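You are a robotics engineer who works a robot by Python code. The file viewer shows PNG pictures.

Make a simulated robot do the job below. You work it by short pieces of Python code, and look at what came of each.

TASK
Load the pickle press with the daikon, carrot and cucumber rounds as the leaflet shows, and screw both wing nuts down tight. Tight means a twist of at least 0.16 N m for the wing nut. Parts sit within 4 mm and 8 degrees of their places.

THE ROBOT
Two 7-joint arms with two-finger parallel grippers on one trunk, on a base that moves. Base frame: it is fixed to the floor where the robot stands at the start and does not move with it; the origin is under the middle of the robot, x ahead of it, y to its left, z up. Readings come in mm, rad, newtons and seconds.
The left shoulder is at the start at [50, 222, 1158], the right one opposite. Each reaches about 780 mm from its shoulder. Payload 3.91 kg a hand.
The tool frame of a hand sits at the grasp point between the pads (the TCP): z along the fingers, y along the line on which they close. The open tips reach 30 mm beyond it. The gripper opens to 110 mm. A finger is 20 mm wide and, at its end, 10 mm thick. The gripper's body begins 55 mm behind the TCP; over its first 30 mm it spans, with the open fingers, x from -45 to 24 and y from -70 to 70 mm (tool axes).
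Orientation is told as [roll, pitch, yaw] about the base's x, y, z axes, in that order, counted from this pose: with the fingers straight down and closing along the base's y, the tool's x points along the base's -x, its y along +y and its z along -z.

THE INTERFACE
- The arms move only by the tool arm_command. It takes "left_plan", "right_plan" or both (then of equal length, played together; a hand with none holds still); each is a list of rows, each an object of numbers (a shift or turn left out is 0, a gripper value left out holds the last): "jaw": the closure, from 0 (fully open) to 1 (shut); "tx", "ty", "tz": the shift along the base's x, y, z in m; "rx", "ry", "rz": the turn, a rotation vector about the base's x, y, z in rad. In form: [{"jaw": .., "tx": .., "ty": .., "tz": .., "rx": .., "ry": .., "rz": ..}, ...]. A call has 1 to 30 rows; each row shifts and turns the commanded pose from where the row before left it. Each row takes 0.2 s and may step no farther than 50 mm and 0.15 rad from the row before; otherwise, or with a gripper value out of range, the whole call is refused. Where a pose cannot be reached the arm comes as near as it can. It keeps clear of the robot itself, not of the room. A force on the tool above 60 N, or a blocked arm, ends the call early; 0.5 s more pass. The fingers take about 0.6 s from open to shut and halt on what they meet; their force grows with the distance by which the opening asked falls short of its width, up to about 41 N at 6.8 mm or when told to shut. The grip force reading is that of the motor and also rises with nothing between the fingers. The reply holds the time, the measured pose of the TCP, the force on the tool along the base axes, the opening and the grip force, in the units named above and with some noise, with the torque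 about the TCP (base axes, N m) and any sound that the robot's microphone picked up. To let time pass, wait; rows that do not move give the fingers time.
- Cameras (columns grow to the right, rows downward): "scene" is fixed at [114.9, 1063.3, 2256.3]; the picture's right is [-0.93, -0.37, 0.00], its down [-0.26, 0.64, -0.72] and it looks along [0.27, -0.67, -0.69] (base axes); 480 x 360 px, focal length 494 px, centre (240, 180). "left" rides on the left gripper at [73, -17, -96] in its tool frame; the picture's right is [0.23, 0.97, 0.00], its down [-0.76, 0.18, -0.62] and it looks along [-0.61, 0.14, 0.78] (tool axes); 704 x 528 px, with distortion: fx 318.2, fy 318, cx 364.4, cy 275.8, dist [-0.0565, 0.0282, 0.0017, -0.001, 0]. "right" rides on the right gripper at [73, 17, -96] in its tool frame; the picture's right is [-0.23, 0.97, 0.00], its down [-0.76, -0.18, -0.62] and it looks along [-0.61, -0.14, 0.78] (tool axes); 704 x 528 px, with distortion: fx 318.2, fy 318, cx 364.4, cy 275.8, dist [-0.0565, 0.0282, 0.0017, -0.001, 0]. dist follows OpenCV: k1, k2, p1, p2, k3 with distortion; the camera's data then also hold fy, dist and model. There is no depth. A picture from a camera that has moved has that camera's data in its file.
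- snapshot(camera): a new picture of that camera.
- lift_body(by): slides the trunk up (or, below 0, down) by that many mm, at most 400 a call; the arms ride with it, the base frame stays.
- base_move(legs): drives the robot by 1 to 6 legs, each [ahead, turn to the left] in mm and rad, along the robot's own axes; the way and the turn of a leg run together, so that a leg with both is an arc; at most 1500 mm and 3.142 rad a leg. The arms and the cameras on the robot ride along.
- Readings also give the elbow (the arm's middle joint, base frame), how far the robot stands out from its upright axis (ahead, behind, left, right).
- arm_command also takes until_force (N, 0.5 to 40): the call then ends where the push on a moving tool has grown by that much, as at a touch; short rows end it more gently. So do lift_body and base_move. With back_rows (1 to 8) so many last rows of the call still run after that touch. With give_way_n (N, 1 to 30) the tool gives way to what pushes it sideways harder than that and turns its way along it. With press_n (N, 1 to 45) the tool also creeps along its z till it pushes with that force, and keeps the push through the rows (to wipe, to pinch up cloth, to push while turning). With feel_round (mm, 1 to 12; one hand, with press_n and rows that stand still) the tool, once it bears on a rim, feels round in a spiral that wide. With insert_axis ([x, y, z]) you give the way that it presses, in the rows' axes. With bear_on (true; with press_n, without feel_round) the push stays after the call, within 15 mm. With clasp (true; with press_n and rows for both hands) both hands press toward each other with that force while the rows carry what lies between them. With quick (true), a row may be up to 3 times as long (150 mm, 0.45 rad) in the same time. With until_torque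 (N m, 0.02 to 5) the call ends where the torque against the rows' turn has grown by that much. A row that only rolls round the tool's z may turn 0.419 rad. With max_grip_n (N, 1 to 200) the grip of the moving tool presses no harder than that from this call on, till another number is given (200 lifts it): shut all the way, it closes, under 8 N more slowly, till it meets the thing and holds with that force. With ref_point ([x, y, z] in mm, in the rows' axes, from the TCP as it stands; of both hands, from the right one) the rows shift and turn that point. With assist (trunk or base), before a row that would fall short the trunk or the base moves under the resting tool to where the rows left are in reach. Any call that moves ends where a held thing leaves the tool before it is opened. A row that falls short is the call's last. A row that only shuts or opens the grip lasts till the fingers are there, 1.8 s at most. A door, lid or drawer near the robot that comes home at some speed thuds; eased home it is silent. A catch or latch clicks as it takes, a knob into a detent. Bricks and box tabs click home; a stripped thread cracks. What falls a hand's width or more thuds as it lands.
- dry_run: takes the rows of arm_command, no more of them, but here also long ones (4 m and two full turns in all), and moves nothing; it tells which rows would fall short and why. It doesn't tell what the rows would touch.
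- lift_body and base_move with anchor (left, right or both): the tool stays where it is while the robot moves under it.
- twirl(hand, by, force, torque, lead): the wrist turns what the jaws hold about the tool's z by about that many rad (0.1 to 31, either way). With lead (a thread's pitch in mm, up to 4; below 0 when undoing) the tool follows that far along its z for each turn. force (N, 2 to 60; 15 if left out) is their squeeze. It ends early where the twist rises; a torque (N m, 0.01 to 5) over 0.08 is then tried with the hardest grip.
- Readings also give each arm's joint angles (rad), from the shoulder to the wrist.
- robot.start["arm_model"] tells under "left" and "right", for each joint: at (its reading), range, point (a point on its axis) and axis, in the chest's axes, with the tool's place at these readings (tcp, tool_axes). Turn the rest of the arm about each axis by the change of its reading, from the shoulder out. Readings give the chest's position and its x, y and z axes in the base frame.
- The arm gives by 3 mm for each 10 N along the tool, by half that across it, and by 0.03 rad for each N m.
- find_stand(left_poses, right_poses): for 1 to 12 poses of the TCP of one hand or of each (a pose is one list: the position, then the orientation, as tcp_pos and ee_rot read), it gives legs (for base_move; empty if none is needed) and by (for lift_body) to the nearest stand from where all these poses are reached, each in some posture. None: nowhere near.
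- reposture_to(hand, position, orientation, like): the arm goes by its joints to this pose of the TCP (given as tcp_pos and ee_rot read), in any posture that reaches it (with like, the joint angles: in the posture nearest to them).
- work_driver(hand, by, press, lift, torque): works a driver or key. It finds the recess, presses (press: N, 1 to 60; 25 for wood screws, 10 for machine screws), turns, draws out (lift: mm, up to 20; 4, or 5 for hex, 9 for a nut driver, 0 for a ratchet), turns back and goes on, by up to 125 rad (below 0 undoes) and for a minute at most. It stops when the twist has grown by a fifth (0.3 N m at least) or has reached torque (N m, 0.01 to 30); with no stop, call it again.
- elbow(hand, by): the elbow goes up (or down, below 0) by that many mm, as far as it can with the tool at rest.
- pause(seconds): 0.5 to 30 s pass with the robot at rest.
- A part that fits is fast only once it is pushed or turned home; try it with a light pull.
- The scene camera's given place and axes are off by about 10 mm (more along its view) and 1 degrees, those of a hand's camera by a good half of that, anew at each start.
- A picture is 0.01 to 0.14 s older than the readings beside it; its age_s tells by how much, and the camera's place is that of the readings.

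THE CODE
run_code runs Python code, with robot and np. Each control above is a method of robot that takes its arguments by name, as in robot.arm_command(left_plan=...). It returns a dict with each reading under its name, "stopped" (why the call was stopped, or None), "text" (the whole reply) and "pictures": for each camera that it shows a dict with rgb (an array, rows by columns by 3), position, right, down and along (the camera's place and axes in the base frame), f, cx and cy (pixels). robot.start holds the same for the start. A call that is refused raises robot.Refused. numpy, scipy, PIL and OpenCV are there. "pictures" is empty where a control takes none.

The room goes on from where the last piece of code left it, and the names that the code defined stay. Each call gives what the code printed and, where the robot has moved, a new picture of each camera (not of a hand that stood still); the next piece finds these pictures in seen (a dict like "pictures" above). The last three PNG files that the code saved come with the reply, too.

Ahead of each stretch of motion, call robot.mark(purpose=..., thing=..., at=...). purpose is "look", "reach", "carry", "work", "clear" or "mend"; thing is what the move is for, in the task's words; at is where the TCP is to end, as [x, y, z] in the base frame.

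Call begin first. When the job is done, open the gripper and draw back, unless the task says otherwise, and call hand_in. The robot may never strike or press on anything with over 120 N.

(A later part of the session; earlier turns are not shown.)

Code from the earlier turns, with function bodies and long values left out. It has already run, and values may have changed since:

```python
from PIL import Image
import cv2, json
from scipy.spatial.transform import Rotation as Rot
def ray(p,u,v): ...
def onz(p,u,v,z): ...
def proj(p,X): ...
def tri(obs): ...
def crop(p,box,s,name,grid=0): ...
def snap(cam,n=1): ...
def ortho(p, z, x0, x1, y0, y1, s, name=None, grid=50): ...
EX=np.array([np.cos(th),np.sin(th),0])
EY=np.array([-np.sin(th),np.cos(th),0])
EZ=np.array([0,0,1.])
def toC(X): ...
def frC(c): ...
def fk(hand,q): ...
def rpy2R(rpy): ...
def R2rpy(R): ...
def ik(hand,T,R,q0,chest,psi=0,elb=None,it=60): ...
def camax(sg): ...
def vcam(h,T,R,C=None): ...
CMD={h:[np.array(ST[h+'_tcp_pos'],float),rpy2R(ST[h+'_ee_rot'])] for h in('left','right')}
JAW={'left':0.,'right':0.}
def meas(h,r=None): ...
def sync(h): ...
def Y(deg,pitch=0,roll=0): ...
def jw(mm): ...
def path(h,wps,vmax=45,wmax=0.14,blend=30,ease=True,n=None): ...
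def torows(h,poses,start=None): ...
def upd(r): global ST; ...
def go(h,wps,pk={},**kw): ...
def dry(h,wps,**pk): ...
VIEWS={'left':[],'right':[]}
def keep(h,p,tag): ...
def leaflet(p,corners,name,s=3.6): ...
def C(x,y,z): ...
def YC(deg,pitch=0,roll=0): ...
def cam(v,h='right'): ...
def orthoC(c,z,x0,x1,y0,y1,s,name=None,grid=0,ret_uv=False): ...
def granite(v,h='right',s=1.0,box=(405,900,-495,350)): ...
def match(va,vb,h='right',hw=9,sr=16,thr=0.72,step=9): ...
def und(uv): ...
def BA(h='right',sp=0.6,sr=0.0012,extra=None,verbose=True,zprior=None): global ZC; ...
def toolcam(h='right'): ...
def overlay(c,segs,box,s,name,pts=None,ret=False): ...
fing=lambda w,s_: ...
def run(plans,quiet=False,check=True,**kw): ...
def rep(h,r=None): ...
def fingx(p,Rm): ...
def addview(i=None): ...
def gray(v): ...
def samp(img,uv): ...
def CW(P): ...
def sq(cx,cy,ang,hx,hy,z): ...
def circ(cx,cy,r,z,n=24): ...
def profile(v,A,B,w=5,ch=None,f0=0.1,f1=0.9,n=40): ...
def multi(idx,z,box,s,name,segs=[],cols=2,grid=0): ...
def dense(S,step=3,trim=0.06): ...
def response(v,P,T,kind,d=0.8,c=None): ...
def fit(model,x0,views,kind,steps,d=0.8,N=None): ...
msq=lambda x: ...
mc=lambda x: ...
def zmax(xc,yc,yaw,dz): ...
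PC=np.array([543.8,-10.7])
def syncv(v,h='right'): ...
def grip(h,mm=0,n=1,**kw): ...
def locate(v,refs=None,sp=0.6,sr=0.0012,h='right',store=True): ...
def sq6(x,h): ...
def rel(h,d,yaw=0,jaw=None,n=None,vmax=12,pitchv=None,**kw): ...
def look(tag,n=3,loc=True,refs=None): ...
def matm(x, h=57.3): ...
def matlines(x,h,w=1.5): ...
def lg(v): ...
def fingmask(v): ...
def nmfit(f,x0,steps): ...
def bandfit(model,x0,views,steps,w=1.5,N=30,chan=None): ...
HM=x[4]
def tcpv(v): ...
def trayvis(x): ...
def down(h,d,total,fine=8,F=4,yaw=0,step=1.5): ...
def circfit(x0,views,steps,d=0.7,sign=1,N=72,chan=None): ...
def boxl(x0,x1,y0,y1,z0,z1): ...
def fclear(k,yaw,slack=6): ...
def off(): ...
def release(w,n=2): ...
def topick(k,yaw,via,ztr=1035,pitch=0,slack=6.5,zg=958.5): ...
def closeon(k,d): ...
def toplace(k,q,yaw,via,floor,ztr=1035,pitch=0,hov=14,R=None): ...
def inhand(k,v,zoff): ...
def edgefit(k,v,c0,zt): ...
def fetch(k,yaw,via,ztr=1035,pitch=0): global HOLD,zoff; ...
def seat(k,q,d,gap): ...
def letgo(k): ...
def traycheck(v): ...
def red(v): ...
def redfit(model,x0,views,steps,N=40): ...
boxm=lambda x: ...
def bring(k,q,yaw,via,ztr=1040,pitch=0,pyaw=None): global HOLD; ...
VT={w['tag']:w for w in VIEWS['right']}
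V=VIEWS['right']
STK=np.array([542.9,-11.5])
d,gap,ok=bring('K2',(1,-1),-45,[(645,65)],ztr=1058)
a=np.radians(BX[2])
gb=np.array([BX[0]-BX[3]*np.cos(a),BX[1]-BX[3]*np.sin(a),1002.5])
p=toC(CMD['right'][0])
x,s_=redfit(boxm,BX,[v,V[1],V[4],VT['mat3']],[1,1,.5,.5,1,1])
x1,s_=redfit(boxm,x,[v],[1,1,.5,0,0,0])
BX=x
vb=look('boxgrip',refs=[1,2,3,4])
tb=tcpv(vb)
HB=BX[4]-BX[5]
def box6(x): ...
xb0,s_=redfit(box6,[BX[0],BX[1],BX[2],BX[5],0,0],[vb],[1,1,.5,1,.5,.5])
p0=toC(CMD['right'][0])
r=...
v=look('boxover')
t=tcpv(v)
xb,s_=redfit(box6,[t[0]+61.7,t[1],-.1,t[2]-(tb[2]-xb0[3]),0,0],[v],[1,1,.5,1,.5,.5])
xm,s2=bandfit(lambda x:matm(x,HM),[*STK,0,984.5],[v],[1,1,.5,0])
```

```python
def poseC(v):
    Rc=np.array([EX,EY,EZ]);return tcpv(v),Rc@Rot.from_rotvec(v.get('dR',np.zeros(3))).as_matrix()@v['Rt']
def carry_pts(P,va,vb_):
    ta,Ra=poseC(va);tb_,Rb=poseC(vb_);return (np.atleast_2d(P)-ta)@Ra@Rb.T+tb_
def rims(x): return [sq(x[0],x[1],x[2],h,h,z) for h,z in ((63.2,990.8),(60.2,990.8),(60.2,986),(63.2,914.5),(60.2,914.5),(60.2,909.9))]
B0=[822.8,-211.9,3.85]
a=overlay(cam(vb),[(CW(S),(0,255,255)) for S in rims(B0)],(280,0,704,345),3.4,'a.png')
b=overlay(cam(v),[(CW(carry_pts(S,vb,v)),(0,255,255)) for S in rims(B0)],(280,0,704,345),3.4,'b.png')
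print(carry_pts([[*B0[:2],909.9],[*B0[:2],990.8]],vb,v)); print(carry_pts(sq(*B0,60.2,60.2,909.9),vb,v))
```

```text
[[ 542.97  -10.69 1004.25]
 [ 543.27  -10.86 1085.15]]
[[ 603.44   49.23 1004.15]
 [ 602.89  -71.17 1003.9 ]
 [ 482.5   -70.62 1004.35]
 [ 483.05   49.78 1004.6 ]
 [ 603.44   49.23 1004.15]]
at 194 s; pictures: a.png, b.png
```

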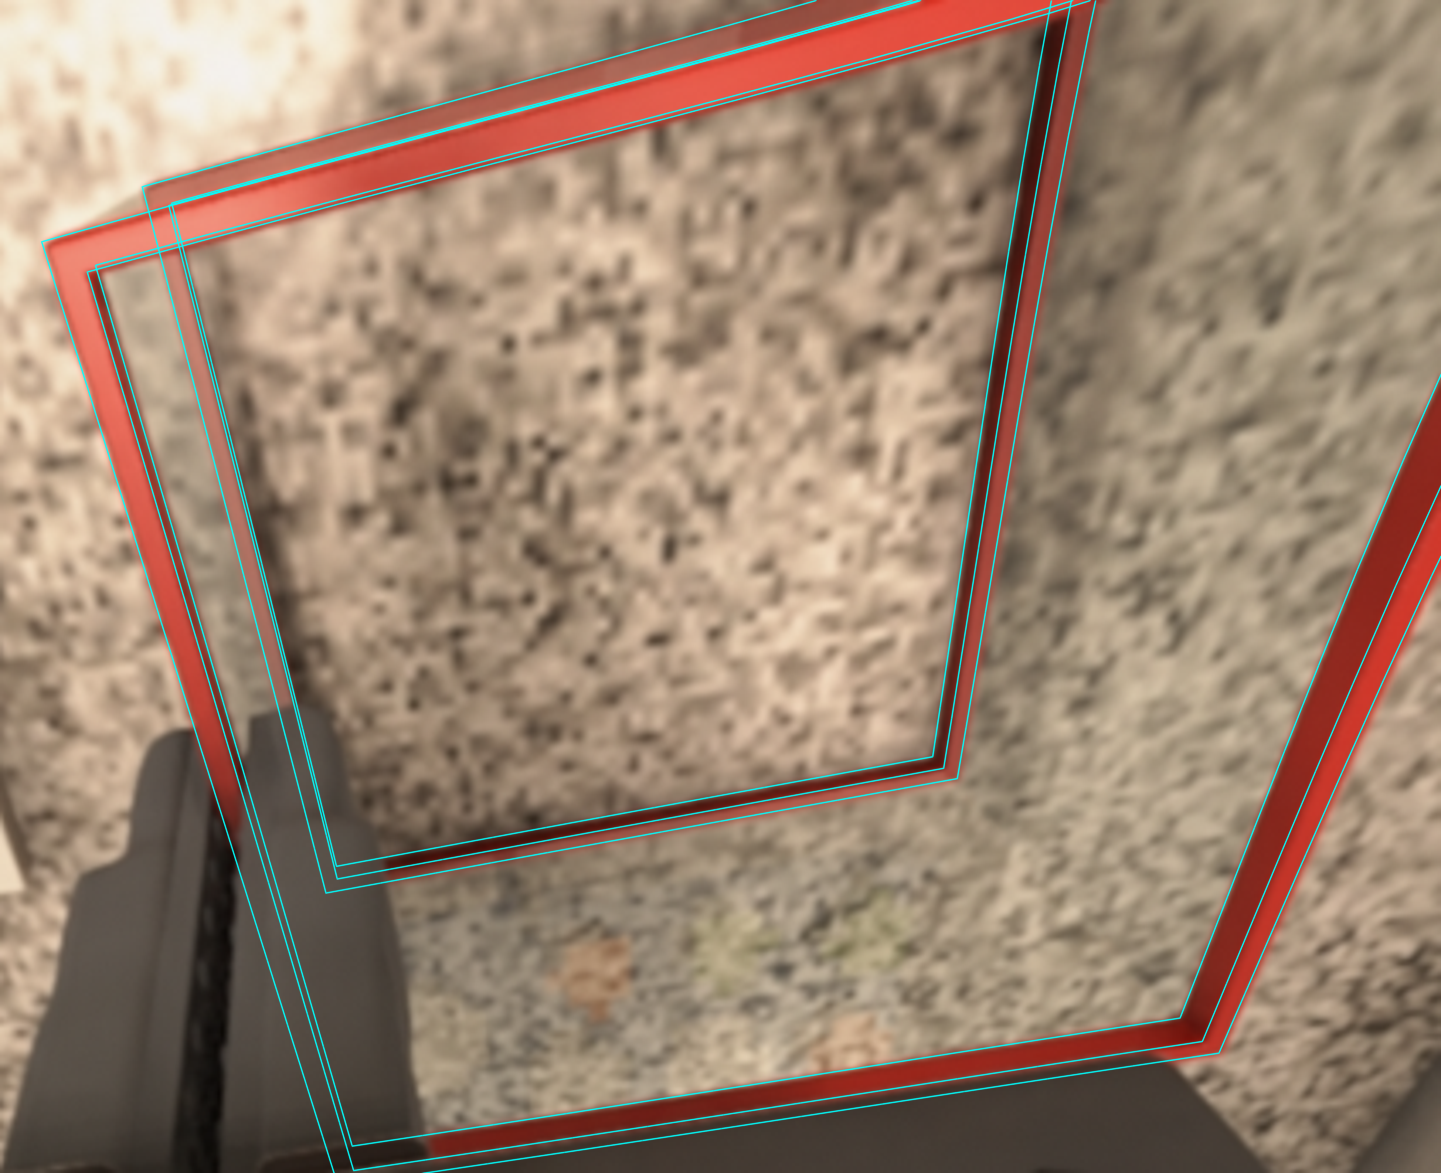

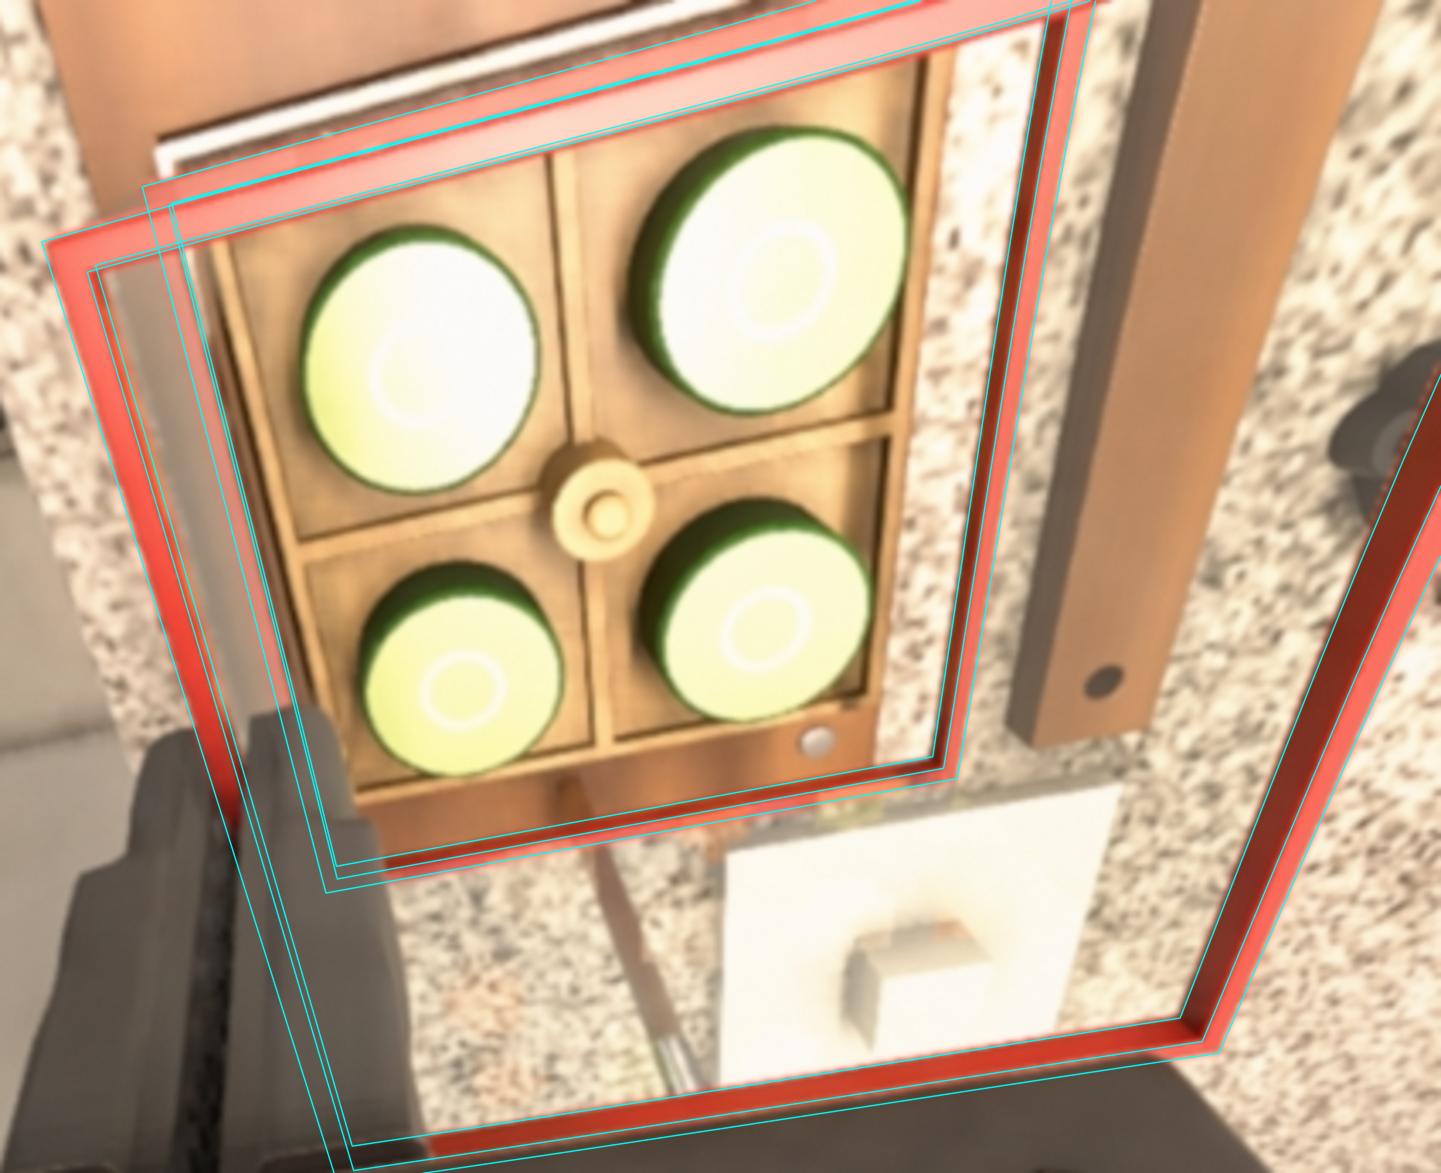

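```python
def boxnow(v):
    c=carry_pts([[*B0[:2],909.9]],vb,v)[0];S=carry_pts(sq(*B0,60.2,60.2,909.9),vb,v);d=S[0]-S[3]
    print('box bottom',c,'yaw',np.degrees(np.arctan2(d[1],d[0])).round(2));return c
r=down('right',(-0.5,-0.7),39,fine=0,F=3,yaw=0.15)
v=look('boxhalf');c=boxnow(v)
xm,s2=bandfit(lambda x:matm(x,HM),[*STK,0,984.5],[v],[1,1,.5,0]);print('mat',xm,s2)
```

```text
right: t=196.4 tcpC=[480.2, -12.4, 1057.9] cmdC=[480.3, -12.1, 1059.0] rotC=[-0.1, 0.0, -89.9] FC=[-0.7, 0.3, -1.2] TC=[-0.04, 0.04, 0.02] w=2.3 gf=41.7 q=[2.05, 1.17, -1.94, 2.41, -1.39, 1.48, 0.01] elbC=[465.0, -302.0, 1271.0] chestz=1213.9 stop=None
located 204 dT C [ 0.13 -0.03  0.45] dR [ 0.08  0.01 -0.  ] res 0.21
box bottom [541.66 -10.79 963.81] yaw 0.27
mat [542.9  -11.04   0.14 984.5 ] 0.2313
at 196 s; pictures: scene, right
```

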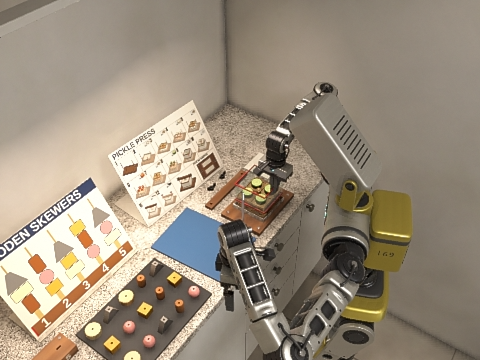

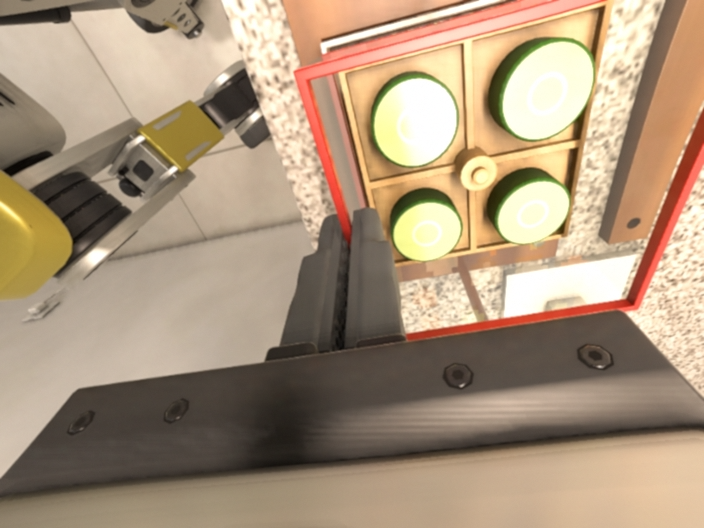

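```python
r=down('right',(0.9,-0.1),40,fine=8,F=4,yaw=-0.35)
v=look('boxdown');c=boxnow(v)
xm,s2=bandfit(lambda x:matm(x,HM),[*STK,0,984.5],[v],[1,1,.5,1]);print('mat',xm,s2)
overlay(cam(v),[(CW(carry_pts(S,vb,v)),(0,255,255)) for S in rims(B0)[:3]],(280,0,704,345),3.4,'a.png')
```

```text
right: t=199.5 tcpC=[480.9, -13.6, 1020.6] cmdC=[480.9, -13.6, 1020.6] rotC=[0.0, -0.1, -90.4] FC=[0.1, -0.5, -0.4] TC=[-0.05, 0.03, 0.01] w=2.3 gf=41.1 q=[1.96, 1.17, -2.02, 2.41, -1.54, 1.4, 0.04] elbC=[468.0, -297.0, 1257.0] chestz=1217.7 stop=stopped in row 13 (right hand): the force on the tool changed by as much as was asked; the commanded pose now lies on the row's line, as far along as the tool got
   ["stopped in row 13 (right hand): the force on the tool changed by as much as was asked; the commanded pose now lies on the row's line, as far along as the tool got"]
located 180 dT C [0.52 0.27 0.97] dR [-0.01 -0.03  0.04] res 0.2
box bottom [543.06 -12.49 927.21] yaw -0.21
mat [542.54 -10.67  -0.1  985.27] 0.207
at 199 s; pictures: scene, right, a.png
```

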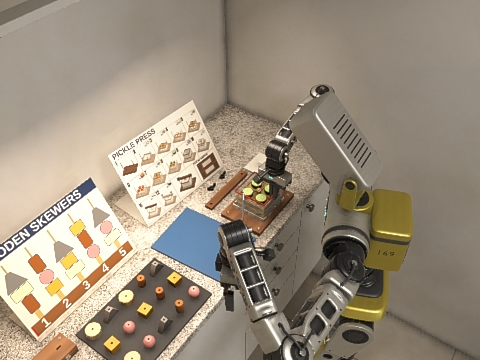

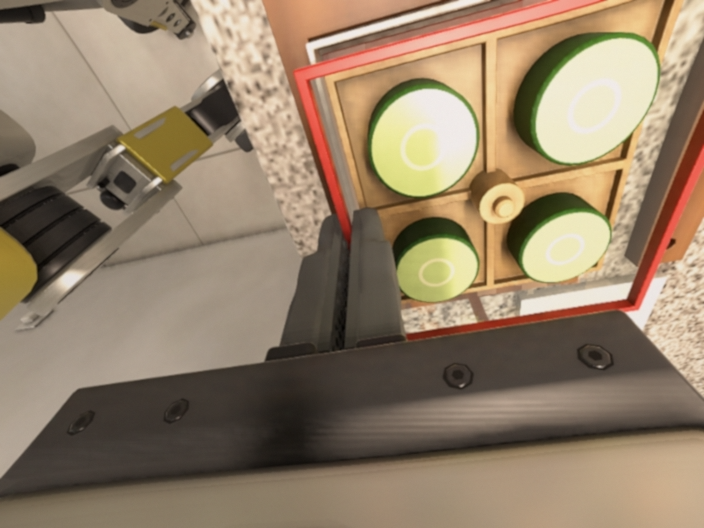

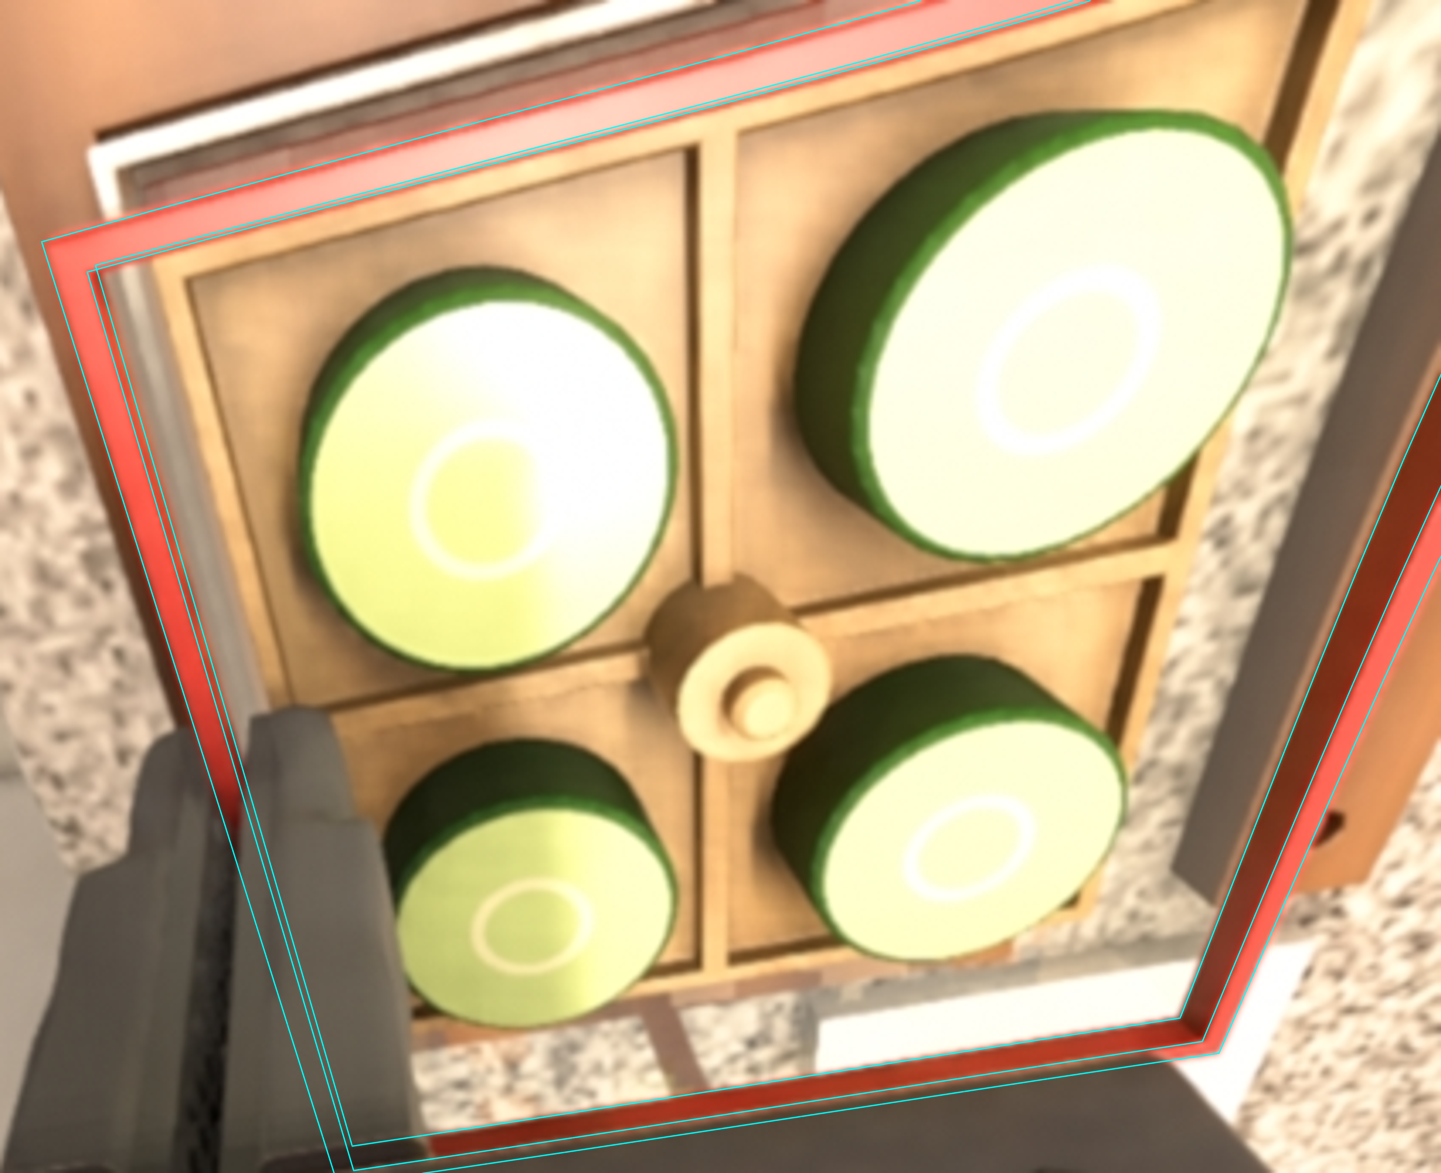

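```python
VT={w['tag']:w for w in VIEWS['right']};vbd=v
def sqedge(model,x0,views,steps,d=0.6,N=30,sides=None):
    cs=[cam(w) for w in views];ff=np.linspace(.08,.92,N)[:,None]
    def PT(x):
        Ls=model(x);A=np.vstack([S[:-1] for S in Ls]);B=np.vstack([S[1:] for S in Ls]);L=np.linalg.norm(B-A,axis=1)
        P=(A[:,None]+ff[None]*(B-A)[:,None]).reshape(-1,3);T=np.repeat((B-A)/L[:,None],N,0);return P,np.c_[-T[:,1],T[:,0],0*T[:,0]]
    P,Nn=PT(np.array(x0,float));oks=[]
    for w,c in zip(views,cs):
        uv=proj(c,CW(P));ok=(uv[:,0]>8)&(uv[:,0]<695)&(uv[:,1]>8)&(uv[:,1]<520);ui=np.clip(uv.round().astype(int),0,[703,527]);oks.append(ok&~fingmask(w)[ui[:,1],ui[:,0]])
    def f(x):
        P,Nn=PT(x);t=0
        for w,c,ok in zip(views,cs,oks):
            if ok.any(): e=samp(lg(w),proj(c,CW(P[ok]-d*Nn[ok])))-samp(lg(w),proj(c,CW(P[ok]+d*Nn[ok])));t+=np.tanh(e/0.25).sum()/len(P)
        return t
    return nmfit(f,x0,steps)
for o in ([('neartray',362.5,33.5),('overtray',381,78),('box',53,105)],[('neartray',603,224),('overtray',515.5,181),('box',295,243)],[('overtray',524,43.5),('box',239,68.5)],[('overtray',401,203),('box',160,262)]):
    X,e=tri([(cam(VT[w]),a,b) for w,a,b in o]);print(toC(X),e)
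for o in ([('neartray',484,131.5),('overtray',439.5,124),('box',139,178)],[('neartray',557,187),('overtray',479.5,156.5),('box',209,216)]):
    X,e=tri([(cam(VT[w]),a,b) for w,a,b in o]);print('block',toC(X),e)
pv=[VT[k] for k in('neartray','overtray','box','boxgrip')]
```

```text
[ 598.26 -149.86  926.35] [0.8, 1.0, 0.3]
[ 707.25 -259.64  927.93] [1.0, 1.1, 0.4]
[ 708.75 -149.88  927.49] [0.6, 0.6]
[ 596.84 -260.8   926.05] [0.0, 0.0]
block [ 637.47 -190.02  947.38] [0.7, 1.5, 0.9]
block [ 667.89 -220.28  949.05] [0.7, 1.0, 0.4]
at 199 s; pictures: none, as the robot has not moved
```

```python
for o in ([('neartray',362.5,33.5),('overtray',381,78)],[('neartray',603,224),('overtray',515.5,181)]):
    X,e=tri([(cam(VT[w]),a,b) for w,a,b in o]);print(toC(X),e)
pb,s_=sqedge(msq,[653,-206,0,57,921],[VT['neartray'],VT['overtray'],V[2],V[0]],[1.5,1.5,.5,1,2],d=0.9);print('before',pb,s_)
ims=[]
for w in ('neartray','traygrip','box','boxgrip'):
    c=cam(VT[w]);a=orthoC(c,pb[4],570,740,-290,-120,4).copy()
    S=sq(*pb[:3],pb[3],pb[3],0);cv2.polylines(a,[(np.c_[(-120-S[:,1])*4,(740-S[:,0])*4]*16).astype(np.int32)],False,(255,0,0),1,cv2.LINE_AA,4);ims.append(a)
Image.fromarray(np.vstack([np.hstack(ims[:2]),np.hstack(ims[2:])])).save('a.png')
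```

```text
[ 598.39 -150.73  908.98] [0.1, 0.1]
[ 711.07 -263.6   921.1 ] [0.0, 0.0]
before [ 654.91 -207.98    0.05   57.83  918.46] 2.1356
at 199 s; pictures: a.png
```

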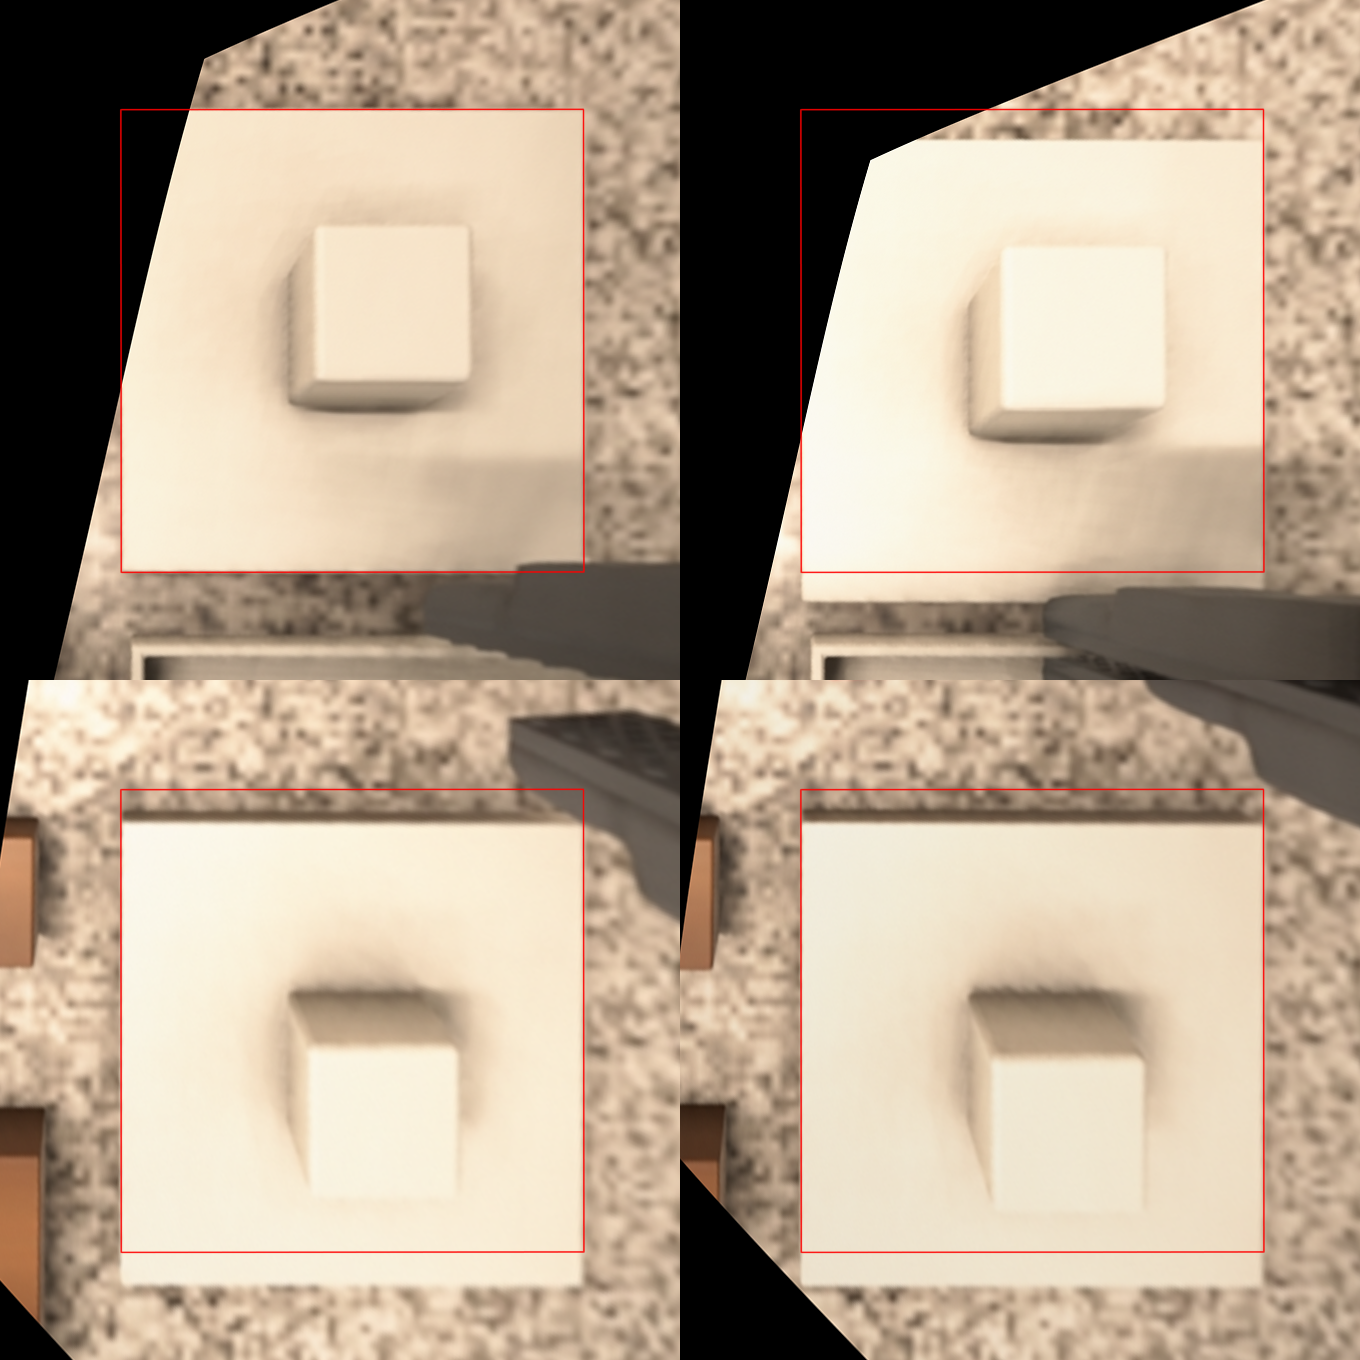

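```python
PL,s_=sqedge(msq,[647,-208,0,57.8,918.4],[VT['box'],VT['boxgrip'],VT['traygrip']],[1,1,.5,.5,1],d=0.7);print(PL,s_)
blk=lambda x:[sq(x[0],x[1],x[2],x[3],x[3],x[4])]
print(sqedge(blk,[PL[0],PL[1],0,16,940],[VT['box'],VT['boxgrip'],VT['traygrip']],[0,0,0,.5,2],d=0.7))
syncv(vbd)
robot.mark(purpose="clear",thing="box",at=C(481,-13,1060).tolist())
release(9)
robot.mark(purpose="reach",thing="plate",at=C(PL[0],PL[1],952).tolist())
p=toC(CMD['right'][0])
r=go('right',[(C(p[0],p[1],1062),),(C(615,-50,1064),None,jw(30)),(C(PL[0],PL[1]+6,1030),YC(-90+PL[2]),jw(46)),(C(PL[0],PL[1],975),)],pk=dict(blend=26))
v=look('plate',refs=[0,2,3,4]);t=tcpv(v)
x,s_=sqedge(msq,PL,[v],[1,1,.5,0,0],d=0.6);print(x,s_,t)
overlay(cam(v),[(CW(msq(x)[0]),(255,0,0)),(CW(sq(x[0],x[1],x[2],16,16,940)),(255,0,0))],(150,0,650,345),2.8,'a.png')
```

```text
[ 646.94 -207.67   -0.15   57.57  919.29] 2.0182
(array([ 646.94, -207.67,    0.  ,   16.48,  941.83]), 1.0777)
right: t=202.8 tcpC=[647.2, -209.2, 974.7] cmdC=[646.9, -207.7, 975.0] rotC=[-0.2, -0.1, -90.3] FC=[-0.2, 0.5, -0.3] TC=[0.02, 0.04, -0.04] w=46.7 gf=0.0 q=[1.8, 1.48, -2.0, 1.7, -1.57, 1.37, -0.96] elbC=[406.0, -355.0, 1223.0] chestz=1219.6 stop=None
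located 417 dT C [-0.2   1.08 -0.05] dR [0.07 0.04 0.  ] res 0.22
[ 646.91 -207.75   -0.34   57.57  919.29] 0.6109 [ 646.98 -208.16  974.65]
at 203 s; pictures: scene, right, a.png
```

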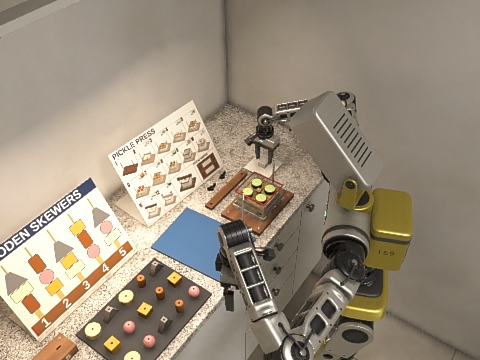

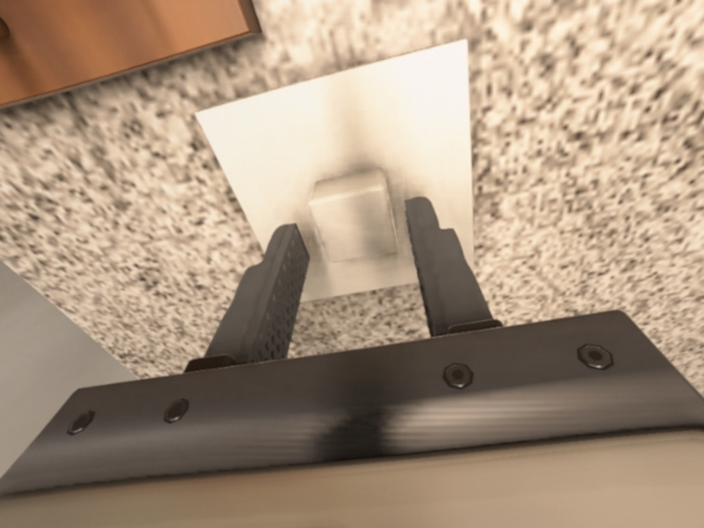

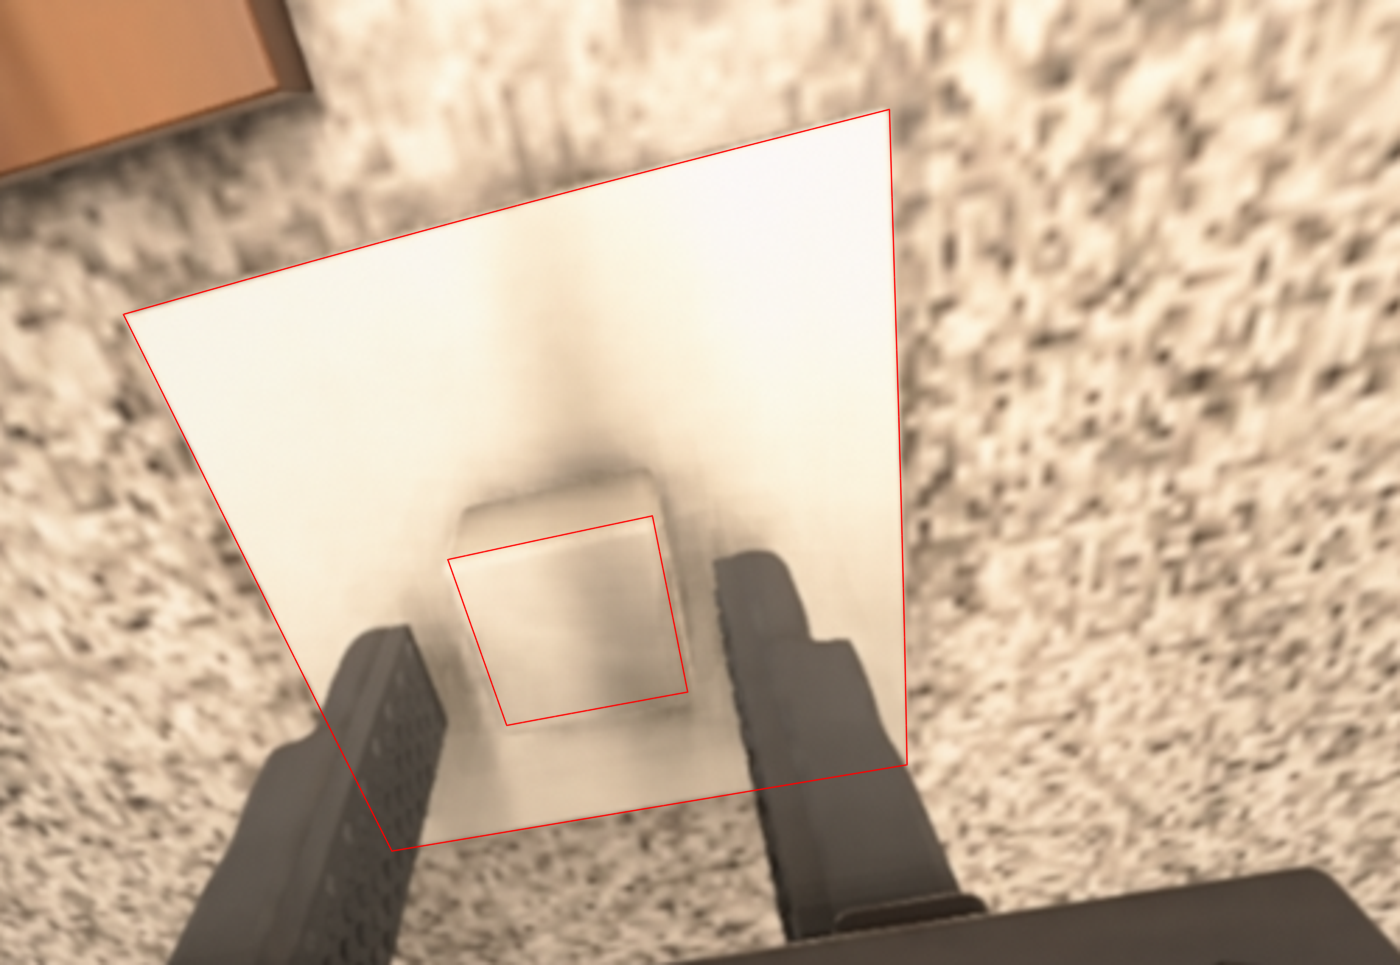

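```python
PL=x
r=rel('right',(-0.1,0.4,-20.5),jaw=jw(40),n=3,quiet=True)
r=grip('right',0,max_grip_n=30)
vp=look('plategrip',refs=[0,2,3,4]);tp=tcpv(vp)
PLg,s_=sqedge(msq,PL,[vp],[1,1,.5,0,0],d=0.6);print(PLg,s_,tp)
assert 29<r['right_grip_width']<35
TG=np.array([542.8,-11.6])+tp[:2]-PLg[:2]
robot.mark(purpose="carry",thing="plate",at=C(*TG,1043).tolist())
p0=toC(CMD['right'][0])
r=go('right',[(C(p0[0],p0[1],1010),),(C(650,-130,1055),),(C(642,-14,1072),),(C(*TG,1072),YC(-90.05)),(C(*TG,1060),)],pk=dict(blend=26,vmax=40))
v=look('plateover');t=tcpv(v)
def platenow(v):
    S=carry_pts(msq(PLg)[0],vp,v);d=S[0]-S[3];print('plate top',S[:4].mean(0),'yaw',np.degrees(np.arctan2(d[1],d[0])).round(2));return S
S=platenow(v)
overlay(cam(v),[(CW(S),(0,0,255))]+[(CW(sq(543.1,-12.4,-.2,h,h,1008.1)),(0,255,255)) for h in (60.2,63.2)],(120,0,620,345),2.9,'a.png')
```

```text
right: t=204.7 tcpC=[645.1, -208.9, 953.9] cmdC=[646.8, -207.3, 954.5] rotC=[-0.2, -0.1, -90.3] FC=[0.2, -0.1, 0.3] TC=[-0.01, -0.09, -0.02] w=33.6 gf=27.8 q=[1.77, 1.47, -2.01, 1.7, -1.58, 1.33, -0.95] elbC=[408.0, -355.0, 1216.0] chestz=1212.6 stop=None
located 255 dT C [0.64 2.09 0.57] dR [0.03 0.06 0.01] res 0.27
[ 645.44 -207.7    -0.36   57.57  919.29] 0.58 [ 645.79 -206.81  954.47]
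right: t=207.0 tcpC=[619.1, -11.1, 1072.9] cmdC=[619.1, -11.1, 1072.9] rotC=[0.0, -0.5, -89.7] FC=[0.2, 0.6, 0.6] TC=[-0.01, -0.0, 0.0] w=9.6 gf=0.1 q=[1.93, 1.05, -1.84, 1.86, -1.4, 1.57, -0.4] elbC=[492.0, -268.0, 1262.0] chestz=1211.7 stop=stopped in row 10 (right hand): the held thing left the tool; the commanded pose is now the measured one
   ['stopped in row 10 (right hand): the held thing left the tool; the commanded pose is now the measured one']
located 539 dT C [-0.89 -1.15  0.38] dR [ 0.06  0.06 -0.07] res 0.25
plate top [ 617.96  -13.43 1038.1 ] yaw 0.13
at 207 s; pictures: scene, right, a.png
```

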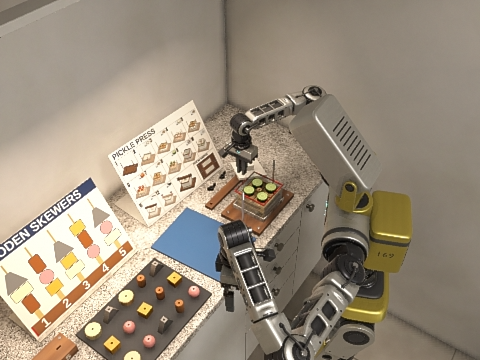

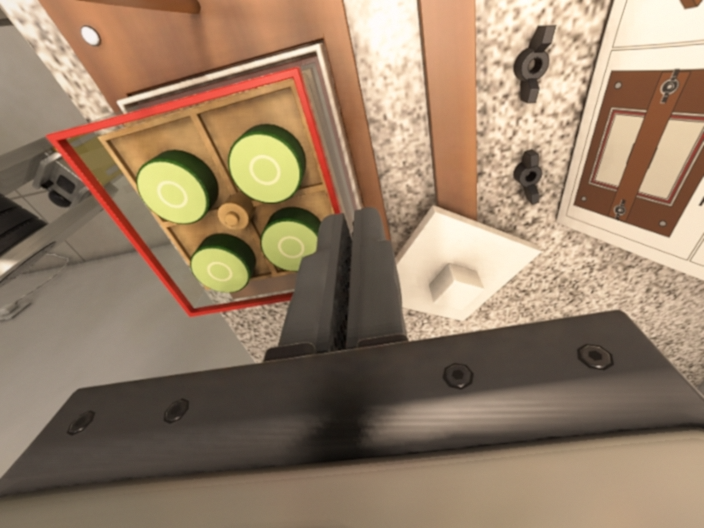

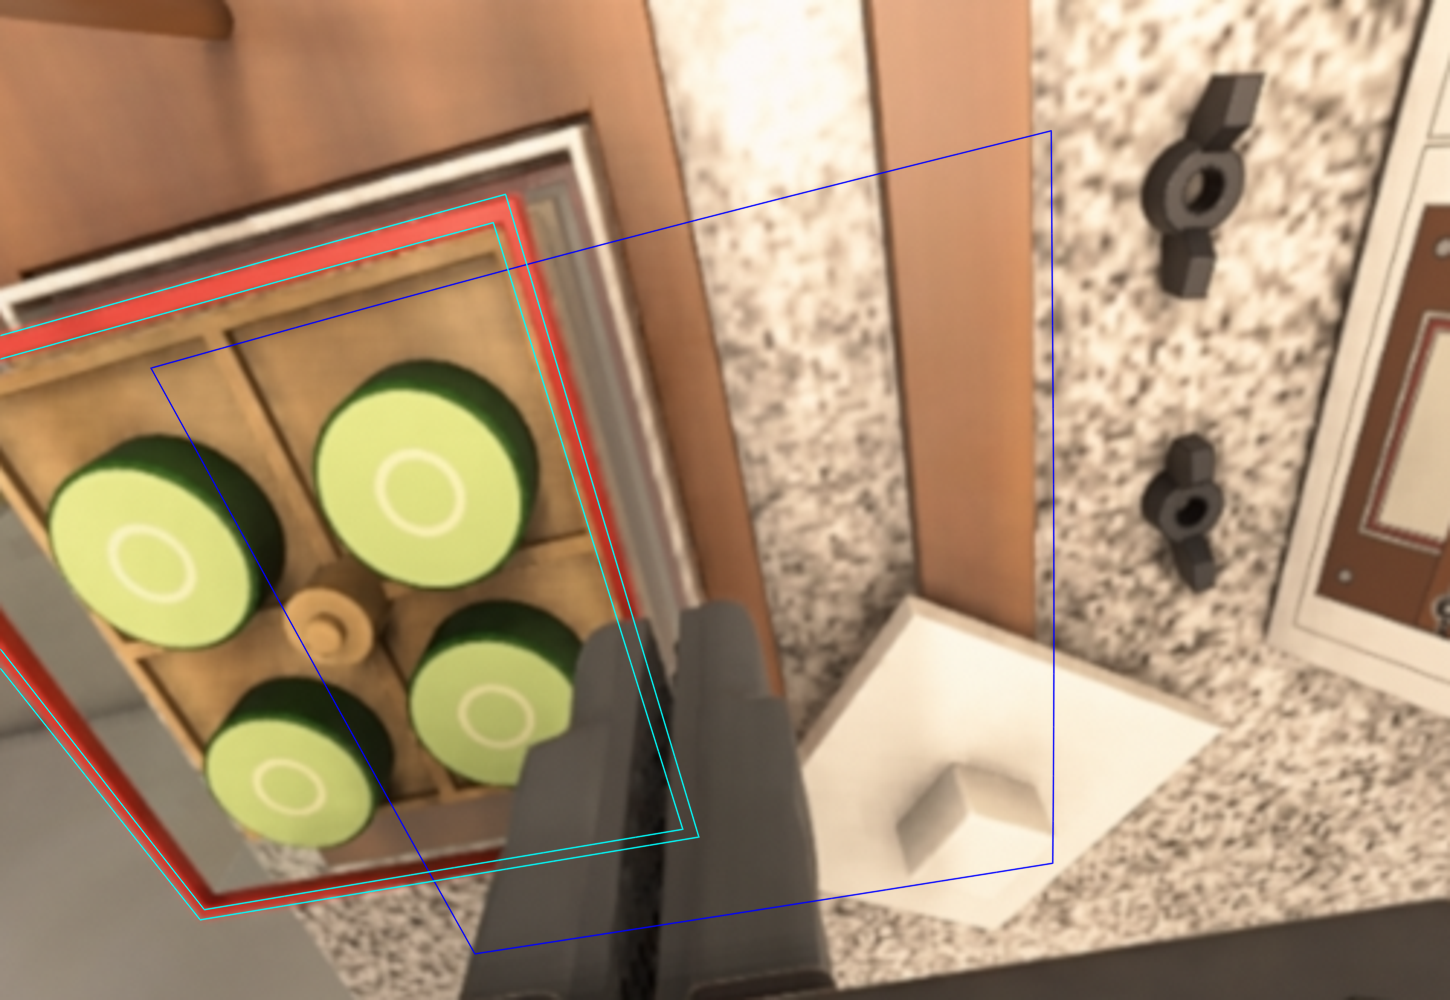

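```python
print(r['text'][-600:])
vd=v;JAW['right']=jw(9.6)
xm,s2=bandfit(lambda x:matm(x,HM),[*STK,0,984.5],[vd],[1,1,.5,1]);print('mat3',xm,s2)
for q in ((1,1),(-1,1),(-1,-1),(1,-1)): print(q,circfit([*(STK+28.1*np.array(q)),18.5,998],[vd],[1,1,.3,0],d=0.6)[0][:2]-PC)
print('tray',bandfit(lambda x:[sq(x[0],x[1],x[2],66.17,66.17,x[3])[[3,4]],sq(x[0],x[1],x[2],66.17,66.17,x[3])[[0,1]]],[543.0,-11.1,-.15,943.3],[vd],[1,1,.5,0],w=1.2))
crop(vd,(370,180,570,340),7,'a.png',10)
S3=snap('scene',8);crop(S3,(195,140,300,240),12,'b.png',10)
```

```text
]
right_grip_width: 9.6
right_finger_force: 0.1
right_joint angles: [1.929, 1.051, -1.845, 1.859, -1.395, 1.567, -0.398]
right_elbow: [418.0, -373.7, 1262.3]
right joints allow a turn about the tool's z of: [3.316, -2.618]
trunk travel left (down, up): [-453.0, 30.0]
robot x, y, heading: [135.0, 59.3, 0.166]
stands out: [492.0, 293.0, 562.0, 539.0]
chest position: [135.9, 56.8, 1211.7]
chest axes: [[0.9867, 0.1626, 0.0001], [-0.1626, 0.9867, 0.0002], [-0.0001, -0.0002, 1.0]]
stops so far: 2
stopped in row 10 (right hand): the held thing left the tool; the commanded pose is now the measured one
mat3 [542.78 -13.04   0.63 984.64] 0.1925
(1, 1) [25.97 28.09]
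(-1, 1) [-29.77  28.92]
(-1, -1) [-31.4  -28.88]
(1, -1) [ 25.28 -30.66]
tray (array([543.8 , -11.43,  -0.17, 943.3 ]), 0.4986)
at 207 s; pictures: a.png, b.png
```

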